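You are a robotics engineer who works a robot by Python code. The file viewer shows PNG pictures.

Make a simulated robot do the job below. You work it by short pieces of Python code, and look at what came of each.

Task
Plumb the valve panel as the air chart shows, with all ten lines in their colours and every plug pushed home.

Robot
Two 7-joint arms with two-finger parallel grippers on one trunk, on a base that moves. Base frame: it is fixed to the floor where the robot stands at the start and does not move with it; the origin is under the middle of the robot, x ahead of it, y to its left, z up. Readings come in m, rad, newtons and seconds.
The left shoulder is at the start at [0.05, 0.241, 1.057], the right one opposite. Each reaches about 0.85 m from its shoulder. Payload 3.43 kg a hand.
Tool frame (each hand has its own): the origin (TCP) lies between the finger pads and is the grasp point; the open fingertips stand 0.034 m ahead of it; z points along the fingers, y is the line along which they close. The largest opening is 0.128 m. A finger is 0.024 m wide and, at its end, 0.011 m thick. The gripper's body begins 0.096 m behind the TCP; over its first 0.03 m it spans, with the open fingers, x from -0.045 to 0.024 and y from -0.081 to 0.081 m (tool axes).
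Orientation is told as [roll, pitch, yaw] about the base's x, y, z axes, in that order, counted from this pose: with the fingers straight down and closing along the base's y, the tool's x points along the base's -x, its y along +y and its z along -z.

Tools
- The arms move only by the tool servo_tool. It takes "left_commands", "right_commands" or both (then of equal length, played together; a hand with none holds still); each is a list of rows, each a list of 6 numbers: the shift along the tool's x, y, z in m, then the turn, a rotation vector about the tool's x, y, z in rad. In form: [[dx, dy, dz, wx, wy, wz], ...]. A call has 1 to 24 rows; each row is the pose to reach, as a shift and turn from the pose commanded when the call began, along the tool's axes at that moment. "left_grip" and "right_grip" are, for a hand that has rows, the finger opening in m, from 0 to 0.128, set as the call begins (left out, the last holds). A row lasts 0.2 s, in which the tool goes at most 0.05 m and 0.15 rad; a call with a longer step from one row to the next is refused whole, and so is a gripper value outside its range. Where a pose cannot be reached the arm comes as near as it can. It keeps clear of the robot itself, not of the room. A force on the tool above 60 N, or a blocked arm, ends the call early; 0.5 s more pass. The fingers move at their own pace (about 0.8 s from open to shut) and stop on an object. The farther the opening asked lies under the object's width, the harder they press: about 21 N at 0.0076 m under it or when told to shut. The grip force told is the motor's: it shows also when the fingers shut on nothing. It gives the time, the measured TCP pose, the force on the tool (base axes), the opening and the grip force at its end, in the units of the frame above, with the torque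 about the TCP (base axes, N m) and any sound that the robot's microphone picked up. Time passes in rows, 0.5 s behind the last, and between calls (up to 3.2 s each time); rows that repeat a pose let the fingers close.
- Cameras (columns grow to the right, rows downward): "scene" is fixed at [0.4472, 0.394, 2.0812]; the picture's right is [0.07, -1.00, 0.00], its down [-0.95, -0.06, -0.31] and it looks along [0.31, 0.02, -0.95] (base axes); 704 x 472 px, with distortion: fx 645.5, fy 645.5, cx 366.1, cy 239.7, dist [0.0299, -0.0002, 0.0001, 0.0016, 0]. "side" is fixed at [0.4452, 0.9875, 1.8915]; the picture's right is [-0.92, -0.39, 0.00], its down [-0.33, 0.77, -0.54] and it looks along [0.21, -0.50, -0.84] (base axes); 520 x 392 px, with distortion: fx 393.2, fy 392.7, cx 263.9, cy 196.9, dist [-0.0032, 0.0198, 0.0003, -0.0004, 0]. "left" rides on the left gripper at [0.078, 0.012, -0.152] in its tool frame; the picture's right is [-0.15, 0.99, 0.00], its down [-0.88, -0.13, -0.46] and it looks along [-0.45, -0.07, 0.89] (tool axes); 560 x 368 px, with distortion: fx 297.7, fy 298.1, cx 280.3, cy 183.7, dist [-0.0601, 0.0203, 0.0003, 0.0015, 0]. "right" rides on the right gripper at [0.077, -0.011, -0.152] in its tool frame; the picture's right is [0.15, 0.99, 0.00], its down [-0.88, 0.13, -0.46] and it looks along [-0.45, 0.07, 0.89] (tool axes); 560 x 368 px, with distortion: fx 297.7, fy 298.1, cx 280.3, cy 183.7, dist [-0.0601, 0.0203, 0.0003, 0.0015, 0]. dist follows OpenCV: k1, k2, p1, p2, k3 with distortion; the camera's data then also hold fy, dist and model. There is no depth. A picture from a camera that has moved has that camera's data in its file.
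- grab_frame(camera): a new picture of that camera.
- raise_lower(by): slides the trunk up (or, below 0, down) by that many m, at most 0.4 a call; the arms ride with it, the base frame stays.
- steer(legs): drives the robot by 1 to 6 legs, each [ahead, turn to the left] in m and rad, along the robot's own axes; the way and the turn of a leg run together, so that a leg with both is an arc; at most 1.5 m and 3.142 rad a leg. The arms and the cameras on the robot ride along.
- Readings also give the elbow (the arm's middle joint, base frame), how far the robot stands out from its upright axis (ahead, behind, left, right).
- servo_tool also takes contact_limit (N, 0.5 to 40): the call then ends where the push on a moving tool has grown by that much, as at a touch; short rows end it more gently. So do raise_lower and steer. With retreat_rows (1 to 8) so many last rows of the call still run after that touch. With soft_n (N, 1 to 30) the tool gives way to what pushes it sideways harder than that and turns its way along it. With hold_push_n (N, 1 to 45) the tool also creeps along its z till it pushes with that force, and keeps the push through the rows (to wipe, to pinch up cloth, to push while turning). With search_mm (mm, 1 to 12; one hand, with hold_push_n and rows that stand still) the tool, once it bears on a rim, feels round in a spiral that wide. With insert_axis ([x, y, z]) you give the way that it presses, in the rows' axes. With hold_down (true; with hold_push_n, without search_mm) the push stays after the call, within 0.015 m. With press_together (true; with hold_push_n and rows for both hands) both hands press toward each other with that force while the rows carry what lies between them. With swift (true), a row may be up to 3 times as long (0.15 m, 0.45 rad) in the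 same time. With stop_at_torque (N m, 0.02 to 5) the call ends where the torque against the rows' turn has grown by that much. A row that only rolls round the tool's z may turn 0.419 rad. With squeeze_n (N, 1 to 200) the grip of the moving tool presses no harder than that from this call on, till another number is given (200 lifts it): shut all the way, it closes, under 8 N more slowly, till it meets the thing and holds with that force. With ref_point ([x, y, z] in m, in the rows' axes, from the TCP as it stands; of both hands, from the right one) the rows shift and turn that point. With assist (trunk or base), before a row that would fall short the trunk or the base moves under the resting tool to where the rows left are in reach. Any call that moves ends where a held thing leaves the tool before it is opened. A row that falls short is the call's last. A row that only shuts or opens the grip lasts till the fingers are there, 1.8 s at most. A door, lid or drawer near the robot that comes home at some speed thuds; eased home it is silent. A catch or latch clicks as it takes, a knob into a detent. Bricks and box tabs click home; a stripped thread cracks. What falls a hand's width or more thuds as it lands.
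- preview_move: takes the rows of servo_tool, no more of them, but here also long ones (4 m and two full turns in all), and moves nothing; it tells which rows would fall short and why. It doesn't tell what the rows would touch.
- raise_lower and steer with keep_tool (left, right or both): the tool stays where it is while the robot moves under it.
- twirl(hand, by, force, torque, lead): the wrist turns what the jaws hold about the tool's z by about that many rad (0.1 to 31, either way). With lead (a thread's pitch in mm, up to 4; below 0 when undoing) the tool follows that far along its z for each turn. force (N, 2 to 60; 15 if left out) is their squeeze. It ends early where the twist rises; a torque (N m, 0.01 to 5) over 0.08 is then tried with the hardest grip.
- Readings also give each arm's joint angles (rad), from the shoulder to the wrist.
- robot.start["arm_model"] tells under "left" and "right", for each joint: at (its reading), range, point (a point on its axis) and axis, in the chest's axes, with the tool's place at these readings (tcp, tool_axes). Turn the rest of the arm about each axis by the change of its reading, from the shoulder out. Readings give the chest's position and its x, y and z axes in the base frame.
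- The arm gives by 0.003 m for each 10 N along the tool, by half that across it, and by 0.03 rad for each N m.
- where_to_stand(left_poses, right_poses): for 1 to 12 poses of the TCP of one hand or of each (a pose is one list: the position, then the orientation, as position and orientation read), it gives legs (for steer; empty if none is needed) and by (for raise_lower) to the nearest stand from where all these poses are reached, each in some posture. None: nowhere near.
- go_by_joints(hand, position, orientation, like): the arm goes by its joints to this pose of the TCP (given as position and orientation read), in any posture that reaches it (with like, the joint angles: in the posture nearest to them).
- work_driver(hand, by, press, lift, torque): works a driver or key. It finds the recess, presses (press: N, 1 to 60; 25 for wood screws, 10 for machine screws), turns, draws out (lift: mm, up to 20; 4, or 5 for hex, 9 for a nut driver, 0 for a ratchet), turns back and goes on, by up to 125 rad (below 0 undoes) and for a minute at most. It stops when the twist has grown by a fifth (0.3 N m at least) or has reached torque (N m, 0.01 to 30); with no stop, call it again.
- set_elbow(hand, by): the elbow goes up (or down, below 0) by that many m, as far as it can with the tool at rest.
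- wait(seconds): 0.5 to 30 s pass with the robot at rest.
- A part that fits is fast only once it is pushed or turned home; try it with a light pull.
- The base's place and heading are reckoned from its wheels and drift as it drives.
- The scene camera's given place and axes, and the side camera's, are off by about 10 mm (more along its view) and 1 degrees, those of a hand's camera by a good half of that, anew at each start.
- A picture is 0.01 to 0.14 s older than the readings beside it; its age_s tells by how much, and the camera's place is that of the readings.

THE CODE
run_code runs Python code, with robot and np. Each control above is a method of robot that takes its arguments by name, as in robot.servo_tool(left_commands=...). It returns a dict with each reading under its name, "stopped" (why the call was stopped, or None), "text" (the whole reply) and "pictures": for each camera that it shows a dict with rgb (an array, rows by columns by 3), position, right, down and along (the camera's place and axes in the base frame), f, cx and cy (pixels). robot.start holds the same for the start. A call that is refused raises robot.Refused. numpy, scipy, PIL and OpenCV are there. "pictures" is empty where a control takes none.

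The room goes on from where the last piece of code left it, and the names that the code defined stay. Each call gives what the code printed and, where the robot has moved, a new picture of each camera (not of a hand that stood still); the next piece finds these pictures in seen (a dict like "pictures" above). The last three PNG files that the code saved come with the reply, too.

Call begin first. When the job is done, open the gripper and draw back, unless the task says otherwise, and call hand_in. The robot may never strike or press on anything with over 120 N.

Request:
begin()

```text
The code runs in /workdir/runs/start0.
time_s: 0.0
left_position: [0.2507, 0.1731, 1.182]
left_orientation: [-0.002, 0.001, 0.002]
left_wrist_force: [-0.2, -0.6, -0.5]
left_ft_torque: [0.01, 0.02, 0.02]
left_gripper_width: 0.1278
left_grip_force: 0.0
left_joint angles: [2.623, 0.7, -1.559, 1.765, -0.572, 2.011, -1.827]
left_elbow: [0.1758, 0.4242, 1.2763]
right_position: [0.372, -0.0227, 1.2463]
right_orientation: [0.002, -0.001, 0.0]
right_wrist_force: [-0.5, 0.4, -0.2]
right_ft_torque: [-0.01, 0.0, 0.02]
right_gripper_width: 0.1281
right_grip_force: 0.0
right_joint angles: [2.738, -0.063, -2.178, 0.82, -0.326, 2.011, -2.351]
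right_elbow: [0.181, -0.2045, 1.3361]
trunk travel left (down, up): [-0.228, 0.173]
robot x, y, heading: [0.0001, -0.0013, -0.001]
stands out: [0.42, 0.28, 0.486, 0.298]
chest position: [0.0007, -0.0004, 1.0557]
chest axes: [[1.0, 0.0, 0.0], [0.0, 1.0, 0.0], [0.0, 0.0, 1.0]]
at 0 s; pictures: scene, right, left, side
```

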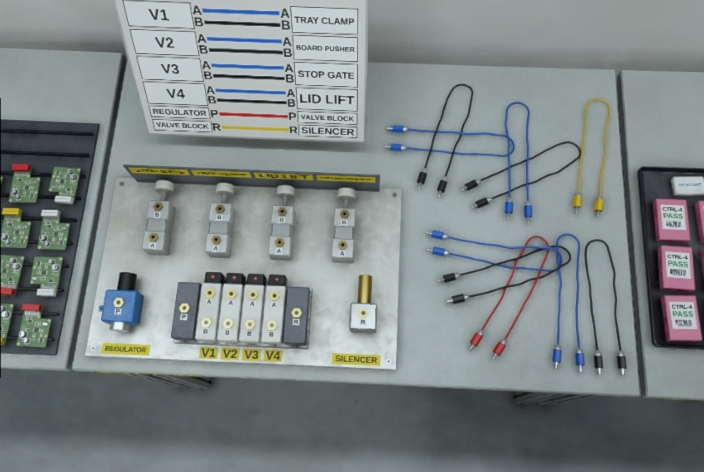

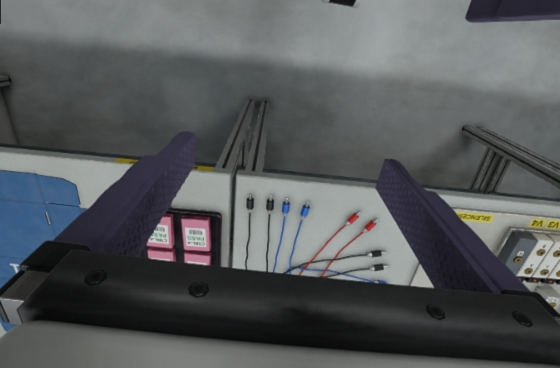

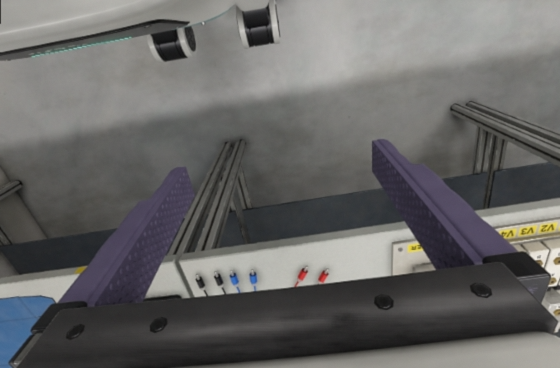

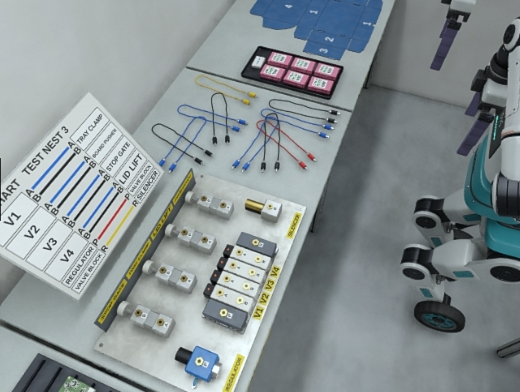

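```python
from PIL import Image
import cv2, os
print(robot.start.keys())
print(robot.start['text'] if 'text' in robot.start else '')
P=robot.start['pictures']
for k,v in P.items():
    print(k,{a:(b if a!='rgb' else b.shape) for a,b in v.items()})
def crop(pic,x0,y0,x1,y1,s=4,name='c.png'):
    im=pic['rgb'] if isinstance(pic,dict) else pic
    im=cv2.resize(im[y0:y1,x0:x1],None,fx=s,fy=s,interpolation=cv2.INTER_CUBIC)
    Image.fromarray(im).save(name)
crop(P['scene'],70,150,420,390,4,'a.png')
crop(P['scene'],370,70,650,390,4,'b.png')
crop(P['side'],0,60,360,392,4,'c.png')
print(robot.start['arm_model'])
```

```text
dict_keys(['stopped', 'text', 'time_s', 'left_position', 'left_orientation', 'left_wrist_force', 'left_ft_torque', 'left_gripper_width', 'left_grip_force', 'left_joint angles', 'left_elbow', 'right_position', 'right_orientation', 'right_wrist_force', 'right_ft_torque', 'right_gripper_width', 'right_grip_force', 'right_joint angles', 'right_elbow', 'trunk travel left (down, up)', 'robot x, y, heading', 'stands out', 'chest position', 'chest axes', 'pictures', 'arm_model'])
time_s: 0.0
left_position: [0.2507, 0.1731, 1.182]
left_orientation: [-0.002, 0.001, 0.002]
left_wrist_force: [-0.2, -0.6, -0.5]
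left_ft_torque: [0.01, 0.02, 0.02]
left_gripper_width: 0.1278
left_grip_force: 0.0
left_joint angles: [2.623, 0.7, -1.559, 1.765, -0.572, 2.011, -1.827]
left_elbow: [0.1758, 0.4242, 1.2763]
right_position: [0.372, -0.0227, 1.2463]
right_orientation: [0.002, -0.001, 0.0]
right_wrist_force: [-0.5, 0.4, -0.2]
right_ft_torque: [-0.01, 0.0, 0.02]
right_gripper_width: 0.1281
right_grip_force: 0.0
right_joint angles: [2.738, -0.063, -2.178, 0.82, -0.326, 2.011, -2.351]
right_elbow: [0.181, -0.2045, 1.3361]
trunk travel left (down, up): [-0.228, 0.173]
robot x, y, heading: [0.0001, -0.0013, -0.001]
stands out: [0.42, 0.28, 0.486, 0.298]
chest position: [0.0007, -0.0004, 1.0557]
chest axes: [[1.0, 0.0, 0.0], [0.0, 1.0, 0.0], [0.0, 0.0, 1.0]]
scene {'position': array([0.4472, 0.394 , 2.0812]), 'right': array([ 0.0666, -0.9978,  0.    ]), 'down': array([-0.95  , -0.0634, -0.3058]), 'along': array([ 0.3051,  0.0204, -0.9521]), 'f': 645.5, 'cx': 366.1, 'cy': 239.7, 'fy': 645.5, 'dist': array([ 0.0299, -0.0002,  0.0001,  0.0016,  0.    ]), 'model': 'radial', 'age_s': 0.059, 'rgb': (472, 704, 3)}
right {'position': array([ 0.293 , -0.0341,  1.3975]), 'right': array([-0.145 ,  0.9895,  0.0018]), 'down': array([0.8802, 0.1281, 0.4571]), 'along': array([ 0.4521,  0.0679, -0.8894]), 'f': 297.7, 'cx': 280.3, 'cy': 183.7, 'fy': 298.1, 'dist': array([-0.0601,  0.0203,  0.0003,  0.0015,  0.    ]), 'model': 'radial', 'age_s': 0.016, 'rgb': (368, 560, 3)}
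left {'position': array([0.1737, 0.1833, 1.3332]), 'right': array([ 0.1448,  0.9894, -0.0026]), 'down': array([ 0.8808, -0.1277,  0.456 ]), 'along': array([ 0.4509, -0.0684, -0.89  ]), 'f': 297.7, 'cx': 280.3, 'cy': 183.7, 'fy': 298.1, 'dist': array([-0.0601,  0.0203,  0.0003,  0.0015,  0.    ]), 'model': 'radial', 'age_s': 0.035, 'rgb': (368, 560, 3)}
side {'position': array([0.4452, 0.9875, 1.8915]), 'right': array([-0.9196, -0.3927,  0.    ]), 'down': array([-0.3297,  0.7719, -0.5436]), 'along': array([ 0.2135, -0.4999, -0.8394]), 'f': 393.2, 'cx': 263.9, 'cy': 196.9, 'fy': 392.7, 'dist': array([-0.0032,  0.0198,  0.0003, -0.0004,  0.    ]), 'model': 'radial', 'age_s': 0.075, 'rgb': (392, 520, 3)}
{'left': {'at': [2.62253, 0.70058, -1.55893, 1.76453, -0.5716, 2.00992, -1.82753], 'range': [[-1.15192, 2.96706], [-0.40143, 2.56563], [-2.56563, 2.56563], [0.03491, 2.51327], [-2.86234, 2.86234], [-2.00713, 2.00713], [-3.00197, 3.00197]], 'point': [[0.05, 0.1767, 0.0], [0.05, 0.2411, 0.0], [0.0853, 0.3011, 0.0617], [0.1738, 0.4257, 0.2171], [0.2046, 0.3515, 0.2733], [0.2516, 0.1732, 0.3604], [0.2517, 0.173, 0.3054]], 'axis': [[0.0, -1.0, 0.0], [-0.8682, 0.0, 0.4961], [-0.3793, -0.6447, -0.6638], [0.872, -0.009, -0.4895], [-0.2308, 0.8742, -0.4272], [0.9669, 0.2551, -0.0004], [-0.0002, 0.0023, 1.0]], 'slides': [False, False, False, False, False, False, False], 'tcp': [0.2517, 0.1726, 0.1244], 'tool_axes': [[-1.0, -0.0013, -0.0002], [-0.0013, 1.0, -0.0023], [0.0002, -0.0023, -1.0]]}, 'right': {'at': [2.73807, -0.06231, -2.17852, 0.82065, -0.32568, 2.00992, -2.35148], 'range': [[-1.15192, 2.96706], [-0.40143, 2.56563], [-2.56563, 2.56563], [0.03491, 2.51327], [-2.86234, 2.86234], [-2.00713, 2.00713], [-3.00197, 3.00197]], 'point': [[0.05, -0.1768, 0.0], [0.05, -0.2412, 0.0], [0.0864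, -0.2354, 0.0854], [0.1816, -0.2055, 0.2791], [0.2416, -0.1541, 0.3373], [0.3714, -0.0231, 0.4245], [0.3715, -0.023, 0.3695]], 'axis': [[0.0, -1.0, 0.0], [0.9197, 0.0, -0.3927], [0.3919, 0.0622, 0.9179], [-0.769, 0.5698, 0.2897], [0.6366, 0.6419, 0.4273], [-0.7102, 0.704, 0.0005], [0.0013, 0.0021, -1.0]], 'slides': [False, False, False, False, False, False, False], 'tcp': [0.3717, -0.0227, 0.1885], 'tool_axes': [[-1.0, 0.0003, -0.0013], [0.0003, 1.0, 0.0021], [0.0013, 0.0021, -1.0]]}}
at 0 s; pictures: a.png, b.png, c.png
```

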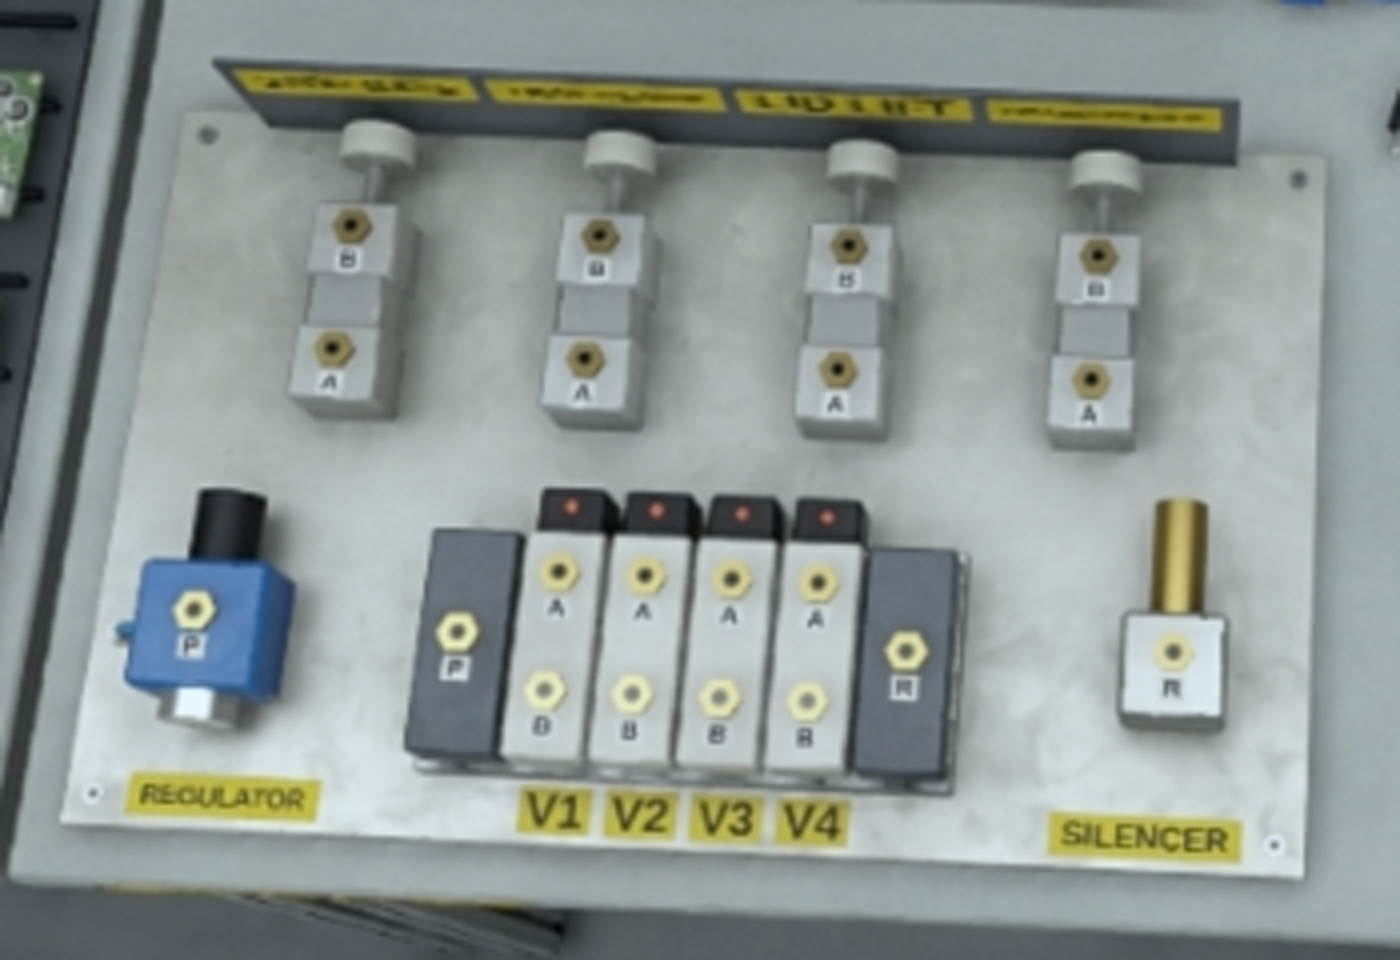

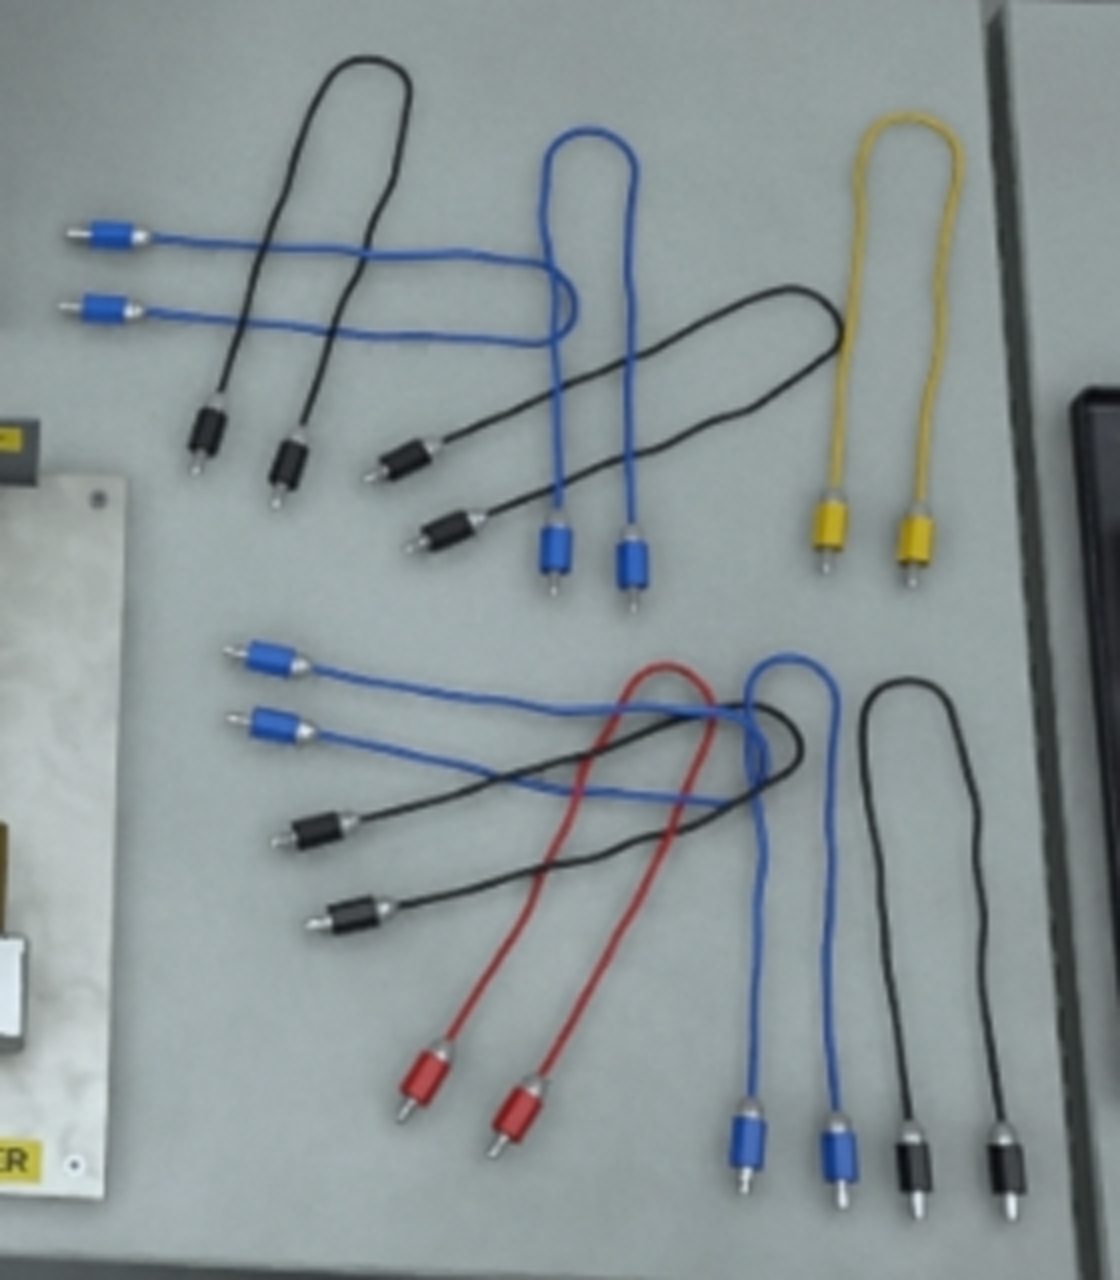

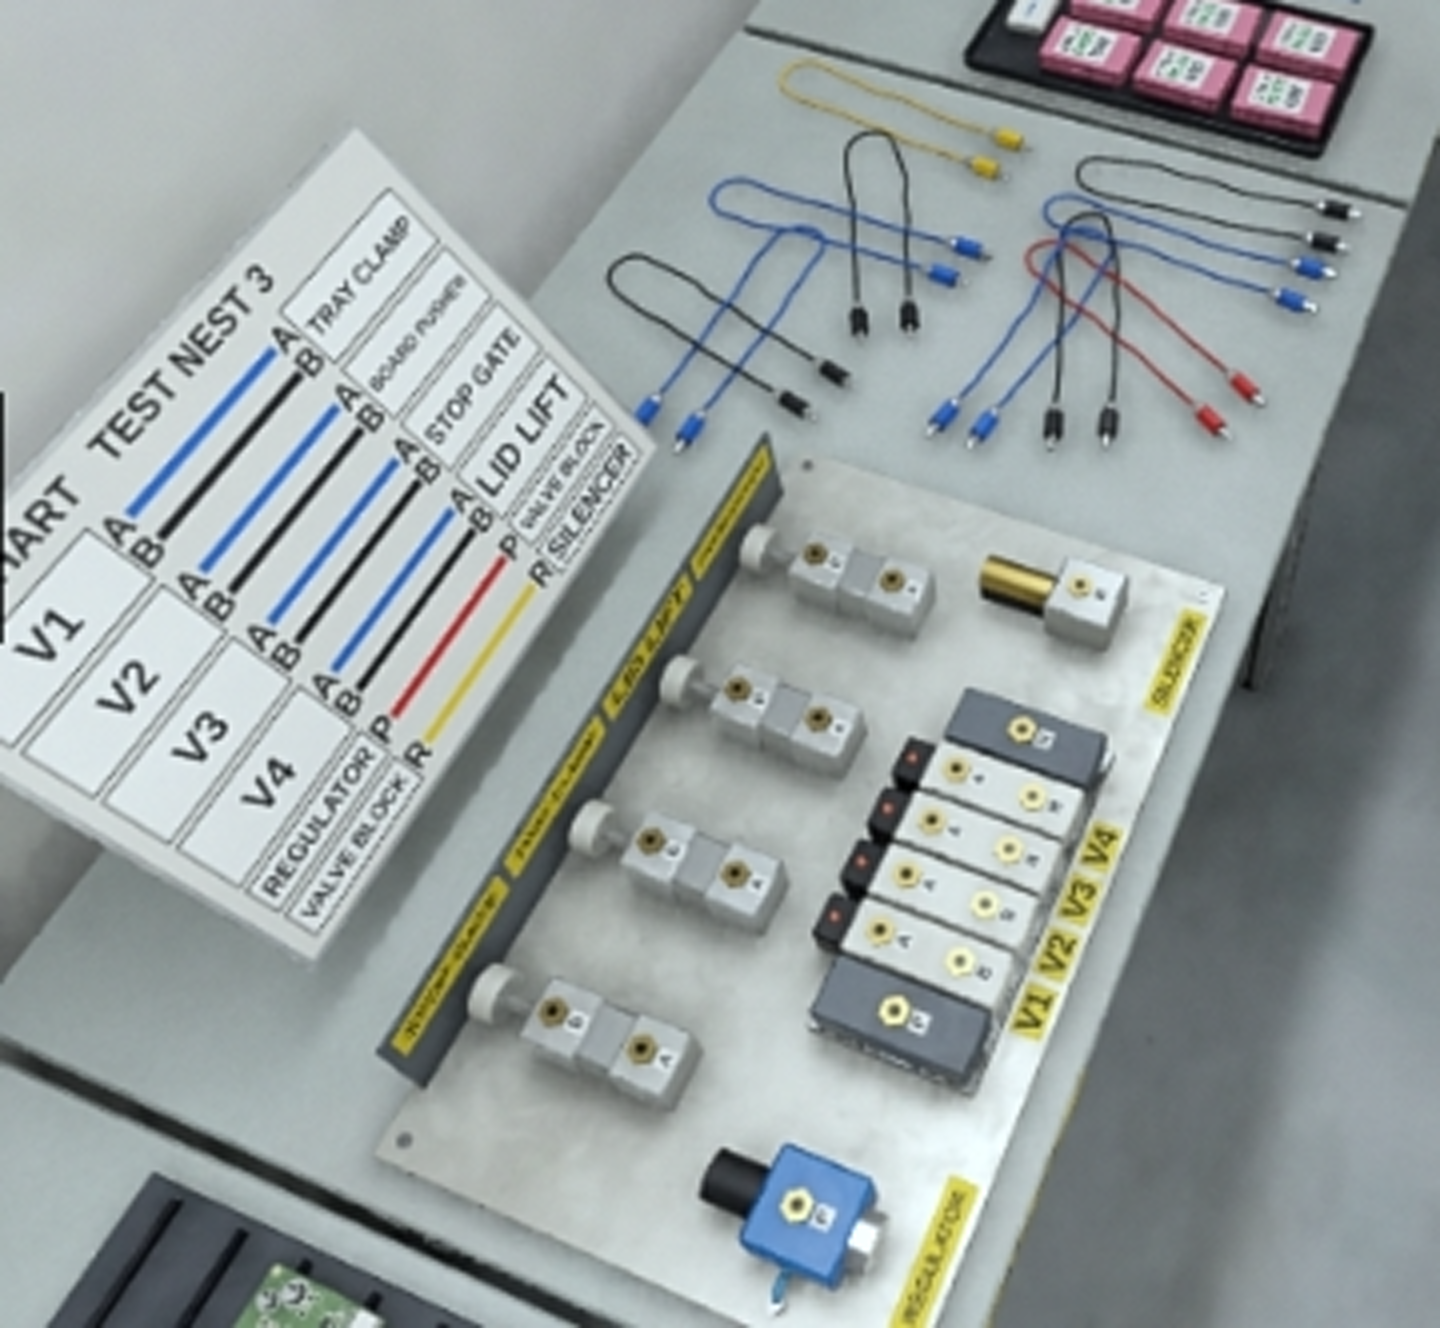

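```python
import time
from scipy.spatial.transform import Rotation as Rot
def Kof(p): return np.array([[p['f'],0,p['cx']],[0,p['fy'],p['cy']],[0,0,1.]])
def Rof(p): return np.array([p['right'],p['down'],p['along']]).T
def ray(p,uv):
    n=cv2.undistortPointsIter(np.array([[uv]],float),Kof(p),np.array(p['dist'],float),None,None,(3,50,1e-9))[0,0]
    d=Rof(p)@np.array([n[0],n[1],1.]); return np.array(p['position'],float),d/np.linalg.norm(d)
def proj(p,X):
    X=np.atleast_2d(np.array(X,float)); Xc=(X-p['position'])@Rof(p)
    uv,_=cv2.projectPoints(Xc,np.zeros(3),np.zeros(3),Kof(p),np.array(p['dist'],float)); uv=uv[:,0]
    return uv[0] if len(uv)==1 else uv
def onz(p,uv,z):
    o,d=ray(p,uv); return o+d*(z-o[2])/d[2]
def tri(rays):
    A=np.zeros((3,3));b=np.zeros(3)
    for o,d in rays:
        M=np.eye(3)-np.outer(d,d);A+=M;b+=M@o
    X=np.linalg.solve(A,b)
    return X,[np.linalg.norm(np.cross(X-o,d)) for o,d in rays]
np.set_printoptions(precision=4,suppress=True,linewidth=160)
def un(uv,x0,y0,s): return ((uv[0]+.5)/s-.5+x0,(uv[1]+.5)/s-.5+y0)
sa={'C1B':(350,225),'C1A':(332,348),'C2B':(599,236),'C2A':(584,358),'C3B':(848,245),'C3A':(837,369),'C4B':(1098,256),'C4A':(1091,380),
'RegP':(193,610),'P':(457,632),'V1A':(559,571),'V2A':(645,575),'V3A':(732,579),'V4A':(818,583),'V1B':(544,690),'V2B':(632,694),'V3B':(719,698),'V4B':(807,701),'R':(906,651),'SilR':(1173,652),'scr1':(207,134),'scr2':(1298,179),'scr3':(1274,845)}
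sc={'C1B':(552,1011),'C1A':(641,1049),'C2B':(650,840),'C2A':(735,874),'C3B':(737,688),'C3A':(818,718),'C4B':(815,553),'C4A':(892,580),
'RegP':(797,1205),'P':(894,1011),'V1A':(880,931),'V2A':(906,874),'V3A':(932,820),'V4A':(956,768),'V1B':(960,961),'V2B':(985,904),'V3B':(1009,849),'V4B':(1032,796),'R':(1021,729),'SilR':(1080,585),'scr1':(404,1140),'scr2':(808,465),'scr3':(1203,597)}
G0={}
for k in sa:
    X,e=tri([ray(P['scene'],un(sa[k],70,150,4)),ray(P['side'],un(sc[k],0,60,4))]);G0[k]=X;print(k,X,np.array(e))
for k,a,b in [('red1',(424,1077),(1211,420)),('red2',(518,1113),(1245,387)),('yel',(829,525),(986,168)),('yel2',(914,540),(1010,139)),('blk',(1007,1164),(1335,209)),('blu',(110,309),(690,429))]:
    X,e=tri([ray(P['scene'],un(a,370,70,4)),ray(P['side'],un(b,0,60,4))]);print(k,X,np.array(e))
```

```text
C1B [0.87   0.8383 0.8761] [0.0059 0.0059]
C1A [0.8051 0.8367 0.8758] [0.0066 0.0066]
C2B [0.8708 0.7131 0.8814] [0.0057 0.0057]
C2A [0.8063 0.7117 0.8816] [0.0067 0.0067]
C3B [0.8722 0.5889 0.8865] [0.0059 0.0059]
C3A [0.8076 0.5875 0.8867] [0.0064 0.0064]
C4B [0.8737 0.4655 0.8895] [0.0059 0.0059]
C4A [0.8097 0.4641 0.8892] [0.0062 0.0062]
RegP [0.67   0.8802 0.8765] [0.0078 0.0078]
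P [0.6669 0.7528 0.8819] [0.0075 0.0075]
V1A [0.699  0.7089 0.8823] [0.0076 0.0076]
V2A [0.6996 0.6674 0.8851] [0.0071 0.0071]
V3A [0.7    0.6259 0.8866] [0.0072 0.0072]
V4A [0.7007 0.5849 0.8885] [0.0069 0.0069]
V1B [0.6414 0.7073 0.8852] [0.0077 0.0077]
V2B [0.6422 0.666  0.886 ] [0.0076 0.0076]
V3B [0.6428 0.625  0.888 ] [0.0074 0.0074]
V4B [0.6439 0.5838 0.8894] [0.0075 0.0075]
R [0.6708 0.5402 0.8901] [0.0068 0.0068]
SilR [0.6778 0.4156 0.8941] [0.0069 0.0069]
scr1 [0.9334 0.9398 0.8246] [0.0062 0.0062]
scr2 [0.9378 0.369  0.8465] [0.0061 0.0061]
scr3 [0.5969 0.3629 0.8496] [0.0079 0.0079]
red1 [0.6498 0.1993 0.8515] [0.0074 0.0074]
red2 [0.6357 0.1548 0.8513] [0.0076 0.0076]
yel [ 0.9471 -0.0024  0.8471] [0.0066 0.0066]
yel2 [ 0.9405 -0.0436  0.8505] [0.0064 0.0064]
blk [ 0.628  -0.0712  0.855 ] [0.0069 0.0069]
blu [1.0515 0.3682 0.8353] [0.0054 0.0054]
at 0 s; pictures: none, as the robot has not moved
```

```python
crop(P['side'],300,0,520,392,3,'a.png')
crop(P['left'],0,0,560,368,2.5,'b.png')
crop(P['right'],0,0,560,368,2.5,'c.png')
print('feet',onz(P['scene'],(208,386),0),onz(P['scene'],(516,398),0))
print('feetL',onz(P['left'],(235,141),0),onz(P['left'],(455,107),0))
print('feetR',onz(P['right'],(258,100),0),onz(P['right'],(465,130),0))
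print('skirt',onz(P['left'],(300,203),0),onz(P['left'],(350,197),0))
print('edge',onz(P['scene'],(75,370),0.84),onz(P['scene'],(640,397),0.84),onz(P['scene'],(618,70),0.84),onz(P['scene'],(125,53),0.84))
print('wheel',onz(P['side'],(440,318),0.09))
```

```text
feet [0.5981 0.9035 0.    ] [ 0.6266 -0.0634  0.    ]
feetL [ 0.5955 -0.0975  0.    ] [ 0.5772  0.9178 -0.    ]
feetR [ 0.5873 -0.093   0.    ] [0.5781 0.9294 0.    ]
skirt [0.9754 0.166  0.    ] [0.9769 0.4255 0.    ]
edge [0.5508 0.9518 0.84  ] [ 0.5725 -0.1073  0.84  ] [ 1.2707 -0.1028  0.84  ] [1.2425 0.9825 0.84  ]
wheel [-0.0912  0.204   0.09  ]
at 0 s; pictures: a.png, b.png, c.png
```

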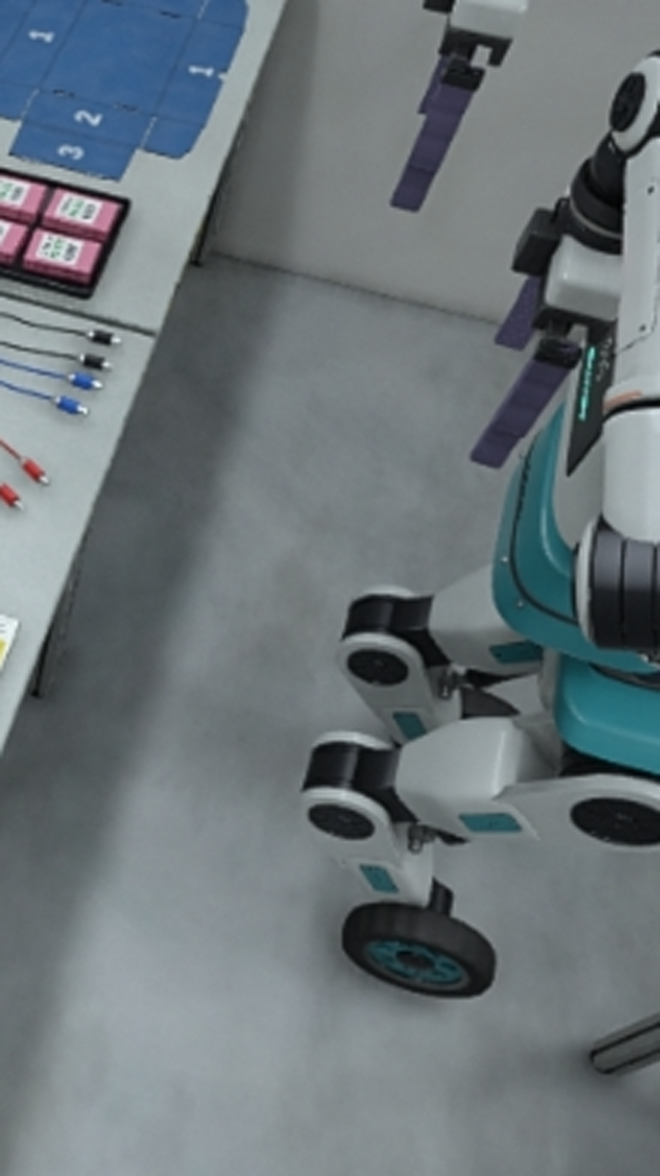

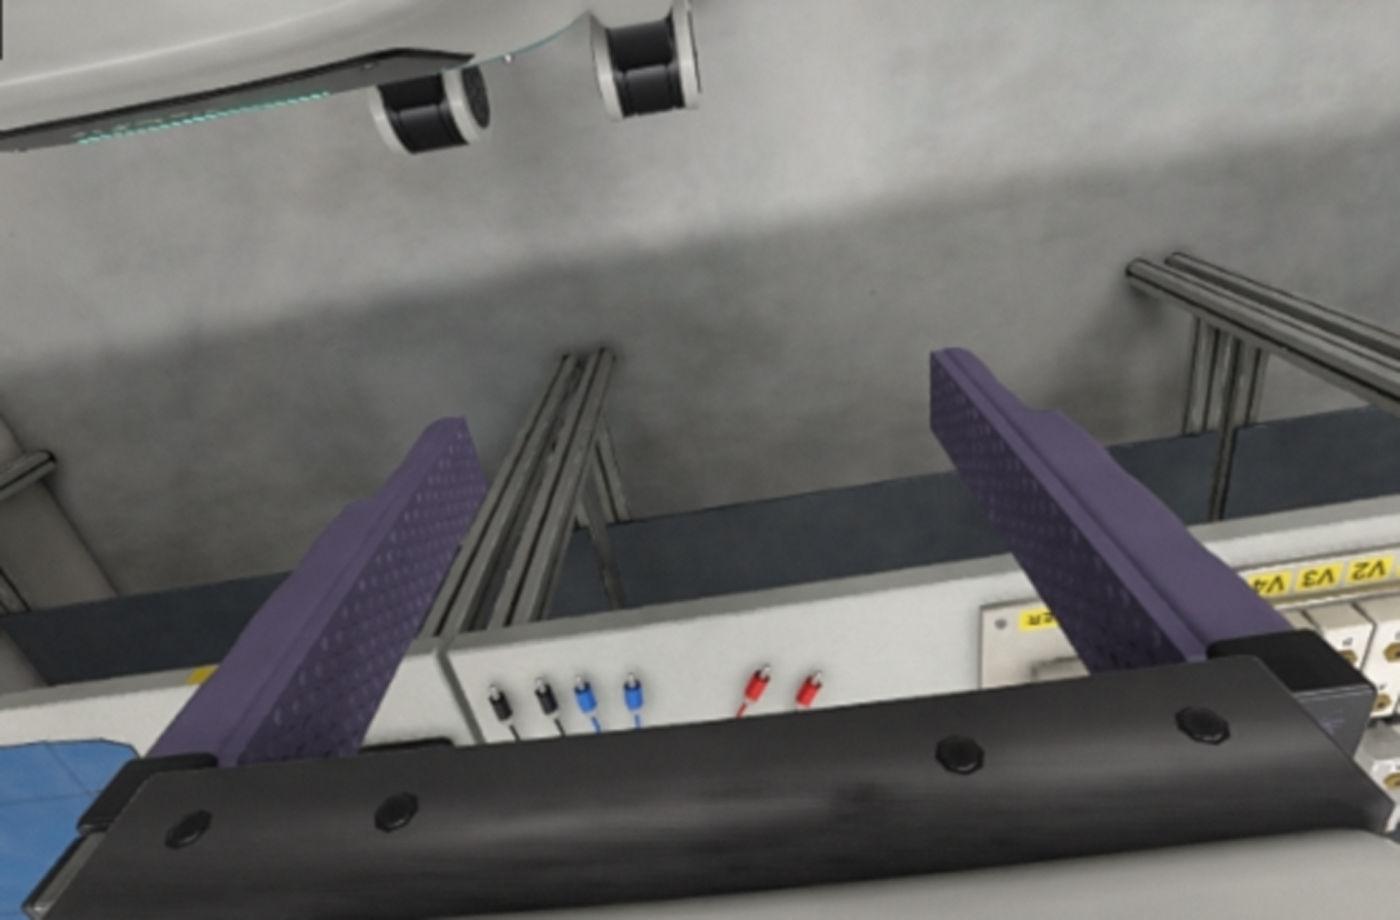

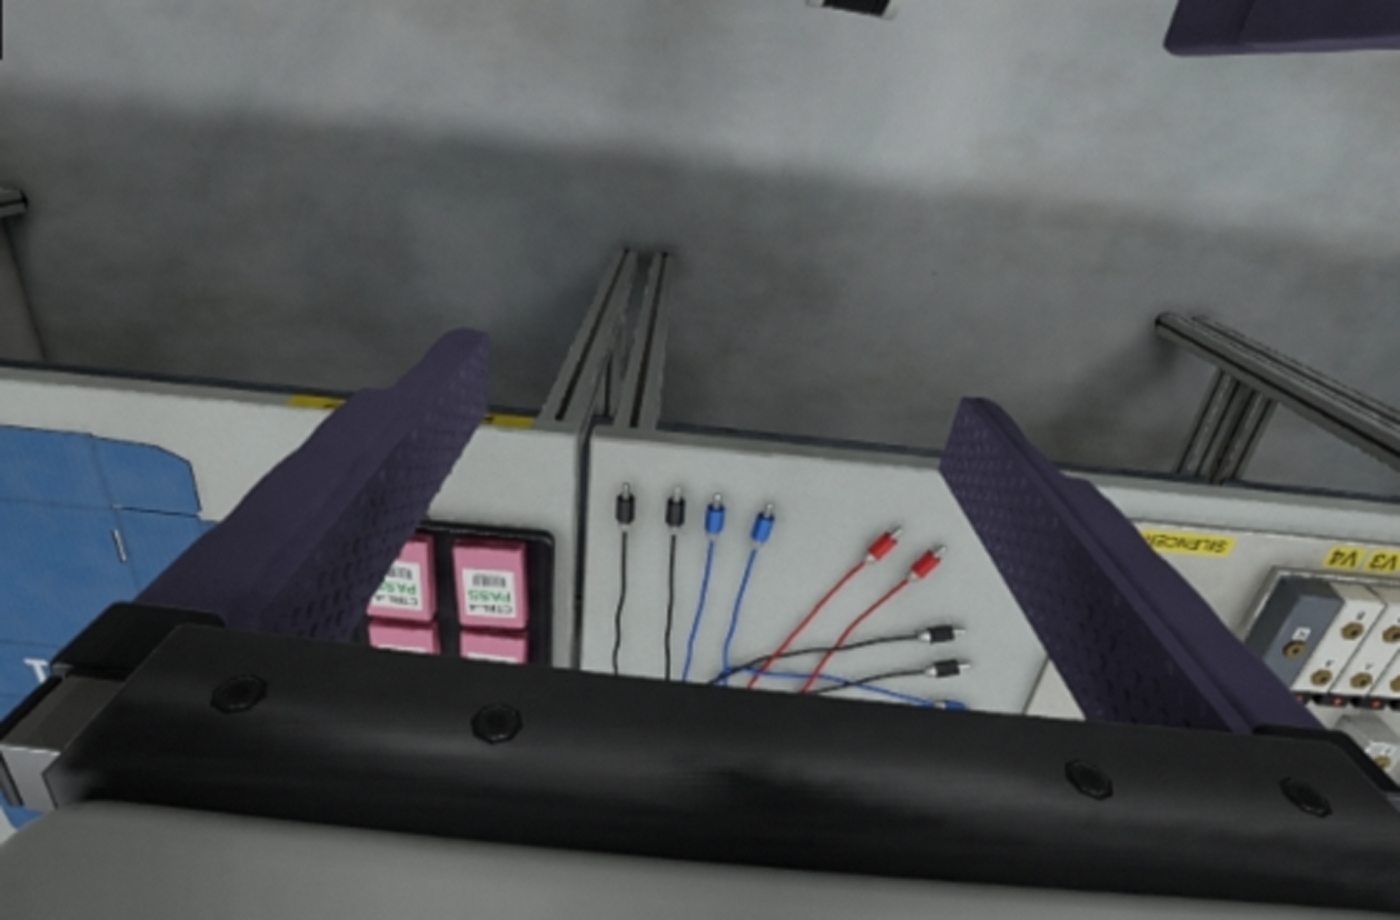

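```python
AM=robot.start['arm_model']
R0=np.diag([-1.,1,-1])
def o2R(o): return Rot.from_euler('xyz',o).as_matrix()@R0
def R2o(R): return Rot.from_matrix(R@R0).as_euler('xyz')
def rv2R(w):
    t=np.linalg.norm(w)
    if t<1e-12: return np.eye(3)
    k=w/t;K=np.array([[0,-k[2],k[1]],[k[2],0,-k[0]],[-k[1],k[0],0]])
    return np.eye(3)+np.sin(t)*K+(1-np.cos(t))*K@K
def R2rv(R): return Rot.from_matrix(R).as_rotvec()
ARM={}
for h in ('left','right'):
    m=AM[h];ax=np.array(m['axis']);ax/=np.linalg.norm(ax,axis=1)[:,None]
    ARM[h]=dict(at=np.array(m['at']),lo=np.array(m['range'])[:,0],hi=np.array(m['range'])[:,1],pt=np.array(m['point']),ax=ax,tcp=np.array(m['tcp']),R=Rot.from_matrix(np.array(m['tool_axes']).T).as_matrix())
def fk(h,q):
    m=ARM[h];R=np.eye(3);t=np.zeros(3);pts=[];axs=[]
    for i in range(7):
        pts.append(R@m['pt'][i]+t);axs.append(R@m['ax'][i])
        Ri=rv2R(m['ax'][i]*(q[i]-m['at'][i]));t=R@(m['pt'][i]-Ri@m['pt'][i])+t;R=R@Ri
    return R@m['tcp']+t,R@m['R'],np.array(pts),np.array(axs)
def ik(h,p,R,q0,it=60,marg=0.05,center=0.0):
    m=ARM[h];lo=m['lo']+marg;hi=m['hi']-marg;q=np.clip(np.array(q0,float),lo,hi);mid=(lo+hi)/2;half=(hi-lo)/2
    for k in range(it):
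        pp,RR,pts,axs=fk(h,q);e=np.r_[p-pp,0.25*R2rv(R@RR.T)]
        if np.linalg.norm(e)<3e-4 and (center==0 or k>it*0.6): return q,True
        J=np.vstack([np.cross(axs,pp-pts).T,0.25*axs.T])
        free=np.ones(7)
        for _ in range(2):
            Jf=J*free;Ji=Jf.T@np.linalg.inv(Jf@Jf.T+2e-4*np.eye(6));dq=Ji@e
            if center and k<it*0.6: dq+= (np.diag(free)-Ji@Jf)@(-center*((q-mid)/half)**5)
            bad=((q<=lo+1e-6)&(dq<0))|((q>=hi-1e-6)&(dq>0))
            if not bad.any(): break
            free[bad]=0
        n=np.abs(dq).max()
        if n>0.4:dq*=0.4/n
        q=np.clip(q+dq,lo,hi)
    return q,False
ez=np.array([0,0,1.])
def Rpick(az,phi):   # tip direction az (deg); tool z is phi under the level, camera on top
    a=np.array([np.cos(np.radians(az)),np.sin(np.radians(az)),0]);c,s=np.cos(np.radians(phi)),np.sin(np.radians(phi))
    z=c*a-s*ez;x=s*a+c*ez;return np.array([x,np.cross(z,x),z]).T
def Rins(az,phi):    # fingers point toward az, lean phi from the plumb, camera on the low side
    a=np.array([np.cos(np.radians(az)),np.sin(np.radians(az)),0]);c,s=np.cos(np.radians(phi)),np.sin(np.radians(phi))
    z=s*a-c*ez;x=-c*a-s*ez;return np.array([x,np.cross(z,x),z]).T
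rng=np.random.default_rng(0)
def iks(h,p,R,n=8,**k):
    out=[]
    for i in range(n):
        m=ARM[h];q0=m['lo']+(m['hi']-m['lo'])*rng.uniform(.15,.85,7)
        q,ok=ik(h,p,R,q0,**k)
        if ok: out.append(q)
    return out
t0=time.time()
chest=np.array([0.35,0.45,1.2])
for nm in ['C1B','C1A','C2B','C3B','C4B','RegP','P','V1B','V4A','SilR']:
    s=nm+': '
    for h in ('left','right'):
        s+=h+' '+''.join('#' if iks(h,G0[nm]+[0,0,0.05]-chest,Rins(az,30),n=4,it=35) else '.' for az in range(-120,121,30))+'  '
    print(s)
print(time.time()-t0, os.cpu_count())
print(onz(P['side'],(497,354),0.03))
```

```text
C1B: left #########  right .........  
C1A: left #########  right .........  
C2B: left #########  right .........  
C3B: left #########  right ....#####  
C4B: left ########.  right ...######  
RegP: left #####..##  right .........  
P: left ###....#.  right .......#.  
V1B: left ##.....##  right ......#.#  
V4A: left ###..##.#  right ......###  
SilR: left #..####.#  right ##.#..###  
14.882874011993408 2
[-0.3683  0.2395  0.03  ]
at 0 s; pictures: none, as the robot has not moved
```

```python
for h in ('left','right'):
    p,R,pts,axs=fk(h,np.zeros(7));print(h,p);print(R);print(pts);print(axs)
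```

```text
left [ 0.0498  0.2412 -0.846 ]
[[-1.      0.     -0.0001]
 [ 0.      1.     -0.    ]
 [ 0.0001 -0.     -1.    ]]
[[ 0.05    0.1767  0.    ]
 [ 0.05    0.2411  0.    ]
 [ 0.05    0.2411 -0.093 ]
 [ 0.07    0.2412 -0.3101]
 [ 0.05    0.2411 -0.406 ]
 [ 0.05    0.2412 -0.61  ]
 [ 0.0499  0.2412 -0.665 ]]
[[ 0.     -1.      0.    ]
 [ 1.      0.     -0.0001]
 [ 0.0001  0.      1.    ]
 [-0.0001 -1.     -0.    ]
 [ 0.0001  0.      1.    ]
 [-0.0001 -1.      0.    ]
 [ 0.0001  0.      1.    ]]
right [ 0.0501 -0.2414 -0.846 ]
[[-1.      0.0001  0.0001]
 [ 0.0001  1.     -0.0001]
 [-0.0001 -0.0001 -1.    ]]
[[ 0.05   -0.1768  0.    ]
 [ 0.05   -0.2412  0.    ]
 [ 0.0501 -0.2412 -0.093 ]
 [ 0.0701 -0.2412 -0.31  ]
 [ 0.0501 -0.2412 -0.406 ]
 [ 0.0501 -0.2413 -0.61  ]
 [ 0.0501 -0.2412 -0.665 ]]
[[ 0.     -1.      0.    ]
 [-1.      0.      0.    ]
 [-0.     -0.0001 -1.    ]
 [-0.0001 -1.      0.0001]
 [ 0.0001 -0.0001 -1.    ]
 [-0.0001 -1.      0.0001]
 [ 0.0001 -0.0001 -1.    ]]
at 0 s; pictures: none, as the robot has not moved
```

```python
def Ry(a): c,s=np.cos(a),np.sin(a);return np.array([[c,0,s],[0,1,0],[-s,0,c]])
def Rz(a): c,s=np.cos(a),np.sin(a);return np.array([[c,-s,0],[s,c,0],[0,0,1]])
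LO=ARM['left']['lo'];HI=ARM['left']['hi']
PSI=np.linspace(-np.pi,np.pi,72,endpoint=False)
def aik(h,p,R):
    "all postures (n,7), elbows (n,3), in chest axes"
    sg=1 if h=='left' else -1
    S=np.array([0.05,0.2412*sg,0]);W=p-0.236*R[:,2];v=W-S;d=np.linalg.norm(v)
    l1=np.hypot(.31,.02);l2=np.hypot(.3,.02);c=(d*d-l1*l1-l2*l2)/(2*l1*l2)
    if abs(c)>1: return np.zeros((0,7)),np.zeros((0,3))
    q4=np.arccos(c)+np.arctan2(.02,.31)+np.arctan2(.02,.3)
    e0=np.array([.02,0,-.31]);w0=e0+Ry(-q4)@np.array([-.02,0,-.3]);u0=w0/np.linalg.norm(w0)
    F0=np.array([u0,[0,1,0],np.cross(u0,[0,1,0])]).T
    u=v/d;a=np.cross(u,[0,0.01,1]);a/=np.linalg.norm(a);b=np.cross(u,a)
    n=np.cos(PSI)[:,None]*a+np.sin(PSI)[:,None]*b
    F=np.stack([np.tile(u,(len(PSI),1)),n,np.cross(u,n)],2);R3=F@F0.T
    E=S+R3@e0
    M=np.transpose(R3@Ry(-q4),(0,2,1))@(R@R0)
    out=[];Es=[]
    for s1 in (1,-1):
        b_=np.arcsin(np.clip(-R3[:,1,2],-1,1))
        if s1<0: b_=np.where(b_*sg>-9,sg*np.pi-b_,0)
        a_=np.arctan2(s1*R3[:,0,2],s1*R3[:,2,2]);c_=np.arctan2(s1*R3[:,1,0],s1*R3[:,1,1])
        for s2 in (1,-1):
            B=s2*np.arccos(np.clip(M[:,2,2],-1,1));A=np.arctan2(s2*M[:,1,2],s2*M[:,0,2]);C=np.arctan2(s2*M[:,2,1],-s2*M[:,2,0])
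            out.append(np.stack([-a_,sg*b_,sg*c_,np.full(len(PSI),q4),sg*A,-B,sg*C],1));Es.append(E)
    return np.vstack(out),np.vstack(Es)
def margin(Q): return np.minimum(Q-LO,HI-Q).min(1)
def best(h,p,R,chest,hd=0,zmin=0.99):
    Rb=Rz(np.radians(hd));Q,E=aik(h,Rb.T@(p-chest),Rb.T@R)
    if len(Q)==0: return -1,None
    m=margin(Q);sg=1 if h=='left' else -1
    m=np.minimum(m,Q[:,3]-0.3)
    Ew=E@Rb.T+chest
    bad=((Ew[:,2]<zmin)&(Ew[:,0]>0.48))|((E[:,1]*sg<0.2)&(E[:,0]<0.22))
    m[bad]=-1;i=np.argmax(m);return m[i],Q[i]
for h in ('left','right'):
    p,R,_,_=fk(h,ARM[h]['at']);Q,E=aik(h,p,R);i=np.argmin(np.linalg.norm(Q-ARM[h]['at'],axis=1));print(Q[i],ARM[h]['at'])
def ch(m): return '.' if m<0 else str(min(9,int(m*10)))
t0=time.time()
for chest,hd in [((0.3,0.62,1.2),0),((0.2,0.62,1.2),0),((0.2,0.62,1.05),0),((0.22,0.42,1.2),25),((0.3,0.45,1.05),0)]:
  print(chest,hd);chest=np.array(chest)
  for nm in ['C1B','C1A','C2B','C3B','C4B','C4A','RegP','P','V1B','V1A','V4B','V4A','R','SilR']:
    s='%5s: '%nm
    for h in ('left','right'):
        s+=h+' '+''.join(ch(best(h,G0[nm]+[0,0,0.05],Rins(az,30),chest,hd)[0]) for az in range(-120,121,20))+'  '
    print(s)
print(time.time()-t0)
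```

```text
[ 2.5922  0.6997 -1.5198  1.7646 -0.581   2.0227 -1.8052] [ 2.6225  0.7006 -1.5589  1.7645 -0.5716  2.0099 -1.8275]
[ 2.7444 -0.0667 -2.1959  0.8206 -0.3112  2.0076 -2.3598] [ 2.7381 -0.0623 -2.1785  0.8206 -0.3257  2.0099 -2.3515]
(0.3, 0.62, 1.2) 0
  C1B: left 3789877755432  right ........00...  
  C1A: left 6787544454433  right .......01221.  
  C2B: left 479987765430.  right .....1245553.  
  C3B: left 056776532....  right ..02456888873  
  C4B: left ..23320......  right .345567789874  
  C4A: left 1344321......  right 3344554456886  
 RegP: left 654210..02333  right ........01110  
    P: left 54210.0124444  right .....01345655  
  V1B: left 4310..0134444  right ...0012433456  
  V1A: left 7542112344444  right ...0123455676  
  V4B: left 6432223221111  right 3333331001235  
  V4A: left 7754344321111  right 2233443223467  
    R: left 66544432100..  right 4344421001246  
 SilR: left 233320.......  right 444210..01356  
(0.2, 0.62, 1.2) 0
  C1B: left ...5899774...  right .............  
  C1A: left .37998876542.  right .............  
  C2B: left ..1587653....  right .......12....  
  C3B: left ...34430.....  right ....035665...  
  C4B: left .............  right ...25789850..  
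  C4A: left ...221.......  right ..3567899974.  
 RegP: left 6776433344433  right ........0110.  
    P: left 7865333454443  right .....02345553  
  V1B: left 7754323444433  right ...0123566765  
  V1A: left 7886555554332  right ....023456654  
  V4B: left 7875555321100  right 2233454334678  
  V4A: left 67887653210..  right 1123456567887  
    R: left 5677653210...  right 3334554445687  
 SilR: left 023321.......  right 3344433345776  
(0.2, 0.62, 1.05) 0
  C1B: left ...5888654...  right .............  
  C1A: left .36888765432.  right .............  
  C2B: left ..0577653....  right .......12....  
  C3B: left ...24420.....  right .....35664...  
  C4B: left .............  right ...1567875...  
  C4A: left ...221.......  right ..3456788863.  
 RegP: left 4566433344322  right ........0110.  
    P: left 5765433454332  right .....02345553  
  V1B: left 6754333454332  right ...0123566765  
  V1A: left 5786555654321  right ....023456654  
  V4B: left 777655532100.  right 1223454445676  
  V4A: left 5788765321...  right 0123456667875  
    R: left 5677653210...  right 1234554445776  
 SilR: left 023221.......  right 2234443346764  
(0.22, 0.42, 1.2) 25
  C1B: left .............  right .............  
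  C1A: left .....46753...  right .............  
  C2B: left .....022.....  right .......233...  
  C3B: left .....11......  right ....04678974.  
  C4B: left .............  right ..04567899974  
  C4A: left ...0110......  right .234556667897  
 RegP: left ..26999876543  right .............  
    P: left 2579876665543  right ......0234554  
  V1B: left 5688755565433  right .....02345666  
  V1A: left .479987765321  right .....02356665  
  V4B: left 5687655543210  right 2222345544467  
  V4A: left 25677765321..  right .122345655689  
    R: left 35677654210..  right 3333445433467  
 SilR: left 02333210.....  right 3334431101245  
(0.3, 0.45, 1.05) 0
  C1B: left .046787654322  right .............  
  C1A: left 2356765543322  right .............  
  C2B: left 2467877654321  right .............  
  C3B: left 357887765431.  right ......12333..  
  C4B: left 1678876431...  right ...024567775.  
  C4A: left 678876653210.  right ..01345778875  
 RegP: left 3566432112332  right .............  
    P: left 464310..01322  right ..........00.  
  V1B: left 54310...01232  right ........01111  
  V1A: left 4553210013322  right ........01110  
  V4B: left 5320...023433  right .....01245555  
  V4A: left 6542111234433  right .....02345554  
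    R: left 6432111244433  right ...0123445576  
 SilR: left 7643334321100  right 2233443222457  
1.234788179397583
at 0 s; pictures: none, as the robot has not moved
```

```python
for a,b in [((149,132),(79,301)),((365,142),(164,170))]:
    print('chart',tri([ray(P['scene'],a),ray(P['side'],b)])[0])
S=dict(robot.start)
def upd(r,quiet=True):
    global S
    for k,v in r.items():
        if k!='pictures': S[k]=v
    if r.get('stopped'): print('STOPPED:',r['stopped'])
    for l in r['text'].split('\n'):
        if any(w in l.lower() for w in ('sound','click','thud','short','crack')): print('NOTE:',l)
    if not quiet: print(r['text'])
    return r
def pose(h): return np.array(S[h+'_position'],float),o2R(S[h+'_orientation'])
t0=time.time()
r=upd(robot.raise_lower(by=0.12),False);print(time.time()-t0)
ang=np.arctan2(0.45,0.22)
r=upd(robot.steer(legs=[[0,ang],[np.hypot(0.22,0.45),0],[0,-ang]]),False);print(time.time()-t0)
```

```text
chart [1.0216 0.8748 0.8905]
chart [1.0221 0.4344 0.9129]
time_s: 2.0
left_position: [0.2521, 0.1721, 1.3015]
left_orientation: [-0.002, 0.001, 0.002]
left_wrist_force: [0.7, 0.2, 0.4]
left_ft_torque: [0.03, -0.01, 0.02]
left_gripper_width: 0.1278
left_grip_force: 0.1
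left_joint angles: [2.623, 0.702, -1.56, 1.765, -0.571, 2.011, -1.829]
left_elbow: [0.1739, 0.4282, 1.3945]
right_position: [0.3715, -0.0219, 1.3641]
right_orientation: [0.002, -0.001, 0.0]
right_wrist_force: [1.0, -0.1, 0.0]
right_ft_torque: [0.0, -0.02, 0.01]
right_gripper_width: 0.1281
right_grip_force: 0.1
right_joint angles: [2.737, -0.061, -2.173, 0.824, -0.328, 2.009, -2.347]
right_elbow: [0.1817, -0.2047, 1.4574]
trunk travel left (down, up): [-0.348, 0.053]
robot x, y, heading: [0.0001, -0.0013, -0.001]
stands out: [0.419, 0.28, 0.487, 0.298]
chest position: [0.0005, -0.0004, 1.1767]
chest axes: [[1.0, 0.0, -0.0001], [0.0, 1.0, -0.0001], [0.0001, 0.0001, 1.0]]
0.8591225147247314
time_s: 10.7
left_position: [0.4823, 0.6308, 1.3012]
left_orientation: [-0.002, 0.001, 0.002]
left_wrist_force: [-0.2, 0.3, -0.1]
left_ft_torque: [-0.03, 0.0, 0.0]
left_gripper_width: 0.1278
left_grip_force: 0.1
left_joint angles: [2.623, 0.702, -1.559, 1.766, -0.571, 2.011, -1.826]
left_elbow: [0.4019, 0.8797, 1.395]
right_position: [0.6022, 0.4338, 1.3658]
right_orientation: [0.002, -0.001, 0.0]
right_wrist_force: [-0.3, -0.1, 1.0]
right_ft_torque: [-0.02, -0.02, -0.02]
right_gripper_width: 0.1281
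right_grip_force: 0.1
right_joint angles: [2.735, -0.061, -2.171, 0.819, -0.333, 2.012, -2.349]
right_elbow: [0.4131, 0.2505, 1.454]
trunk travel left (down, up): [-0.348, 0.053]
robot x, y, heading: [0.2301, 0.4554, 0.001]
stands out: [0.42, 0.28, 0.487, 0.298]
chest position: [0.2311, 0.4583, 1.1759]
chest axes: [[1.0, -0.0001, 0.0001], [0.0001, 1.0, -0.0003], [-0.0001, 0.0003, 1.0]]
4.15973973274231
at 11 s; pictures: scene, right, left, side
```

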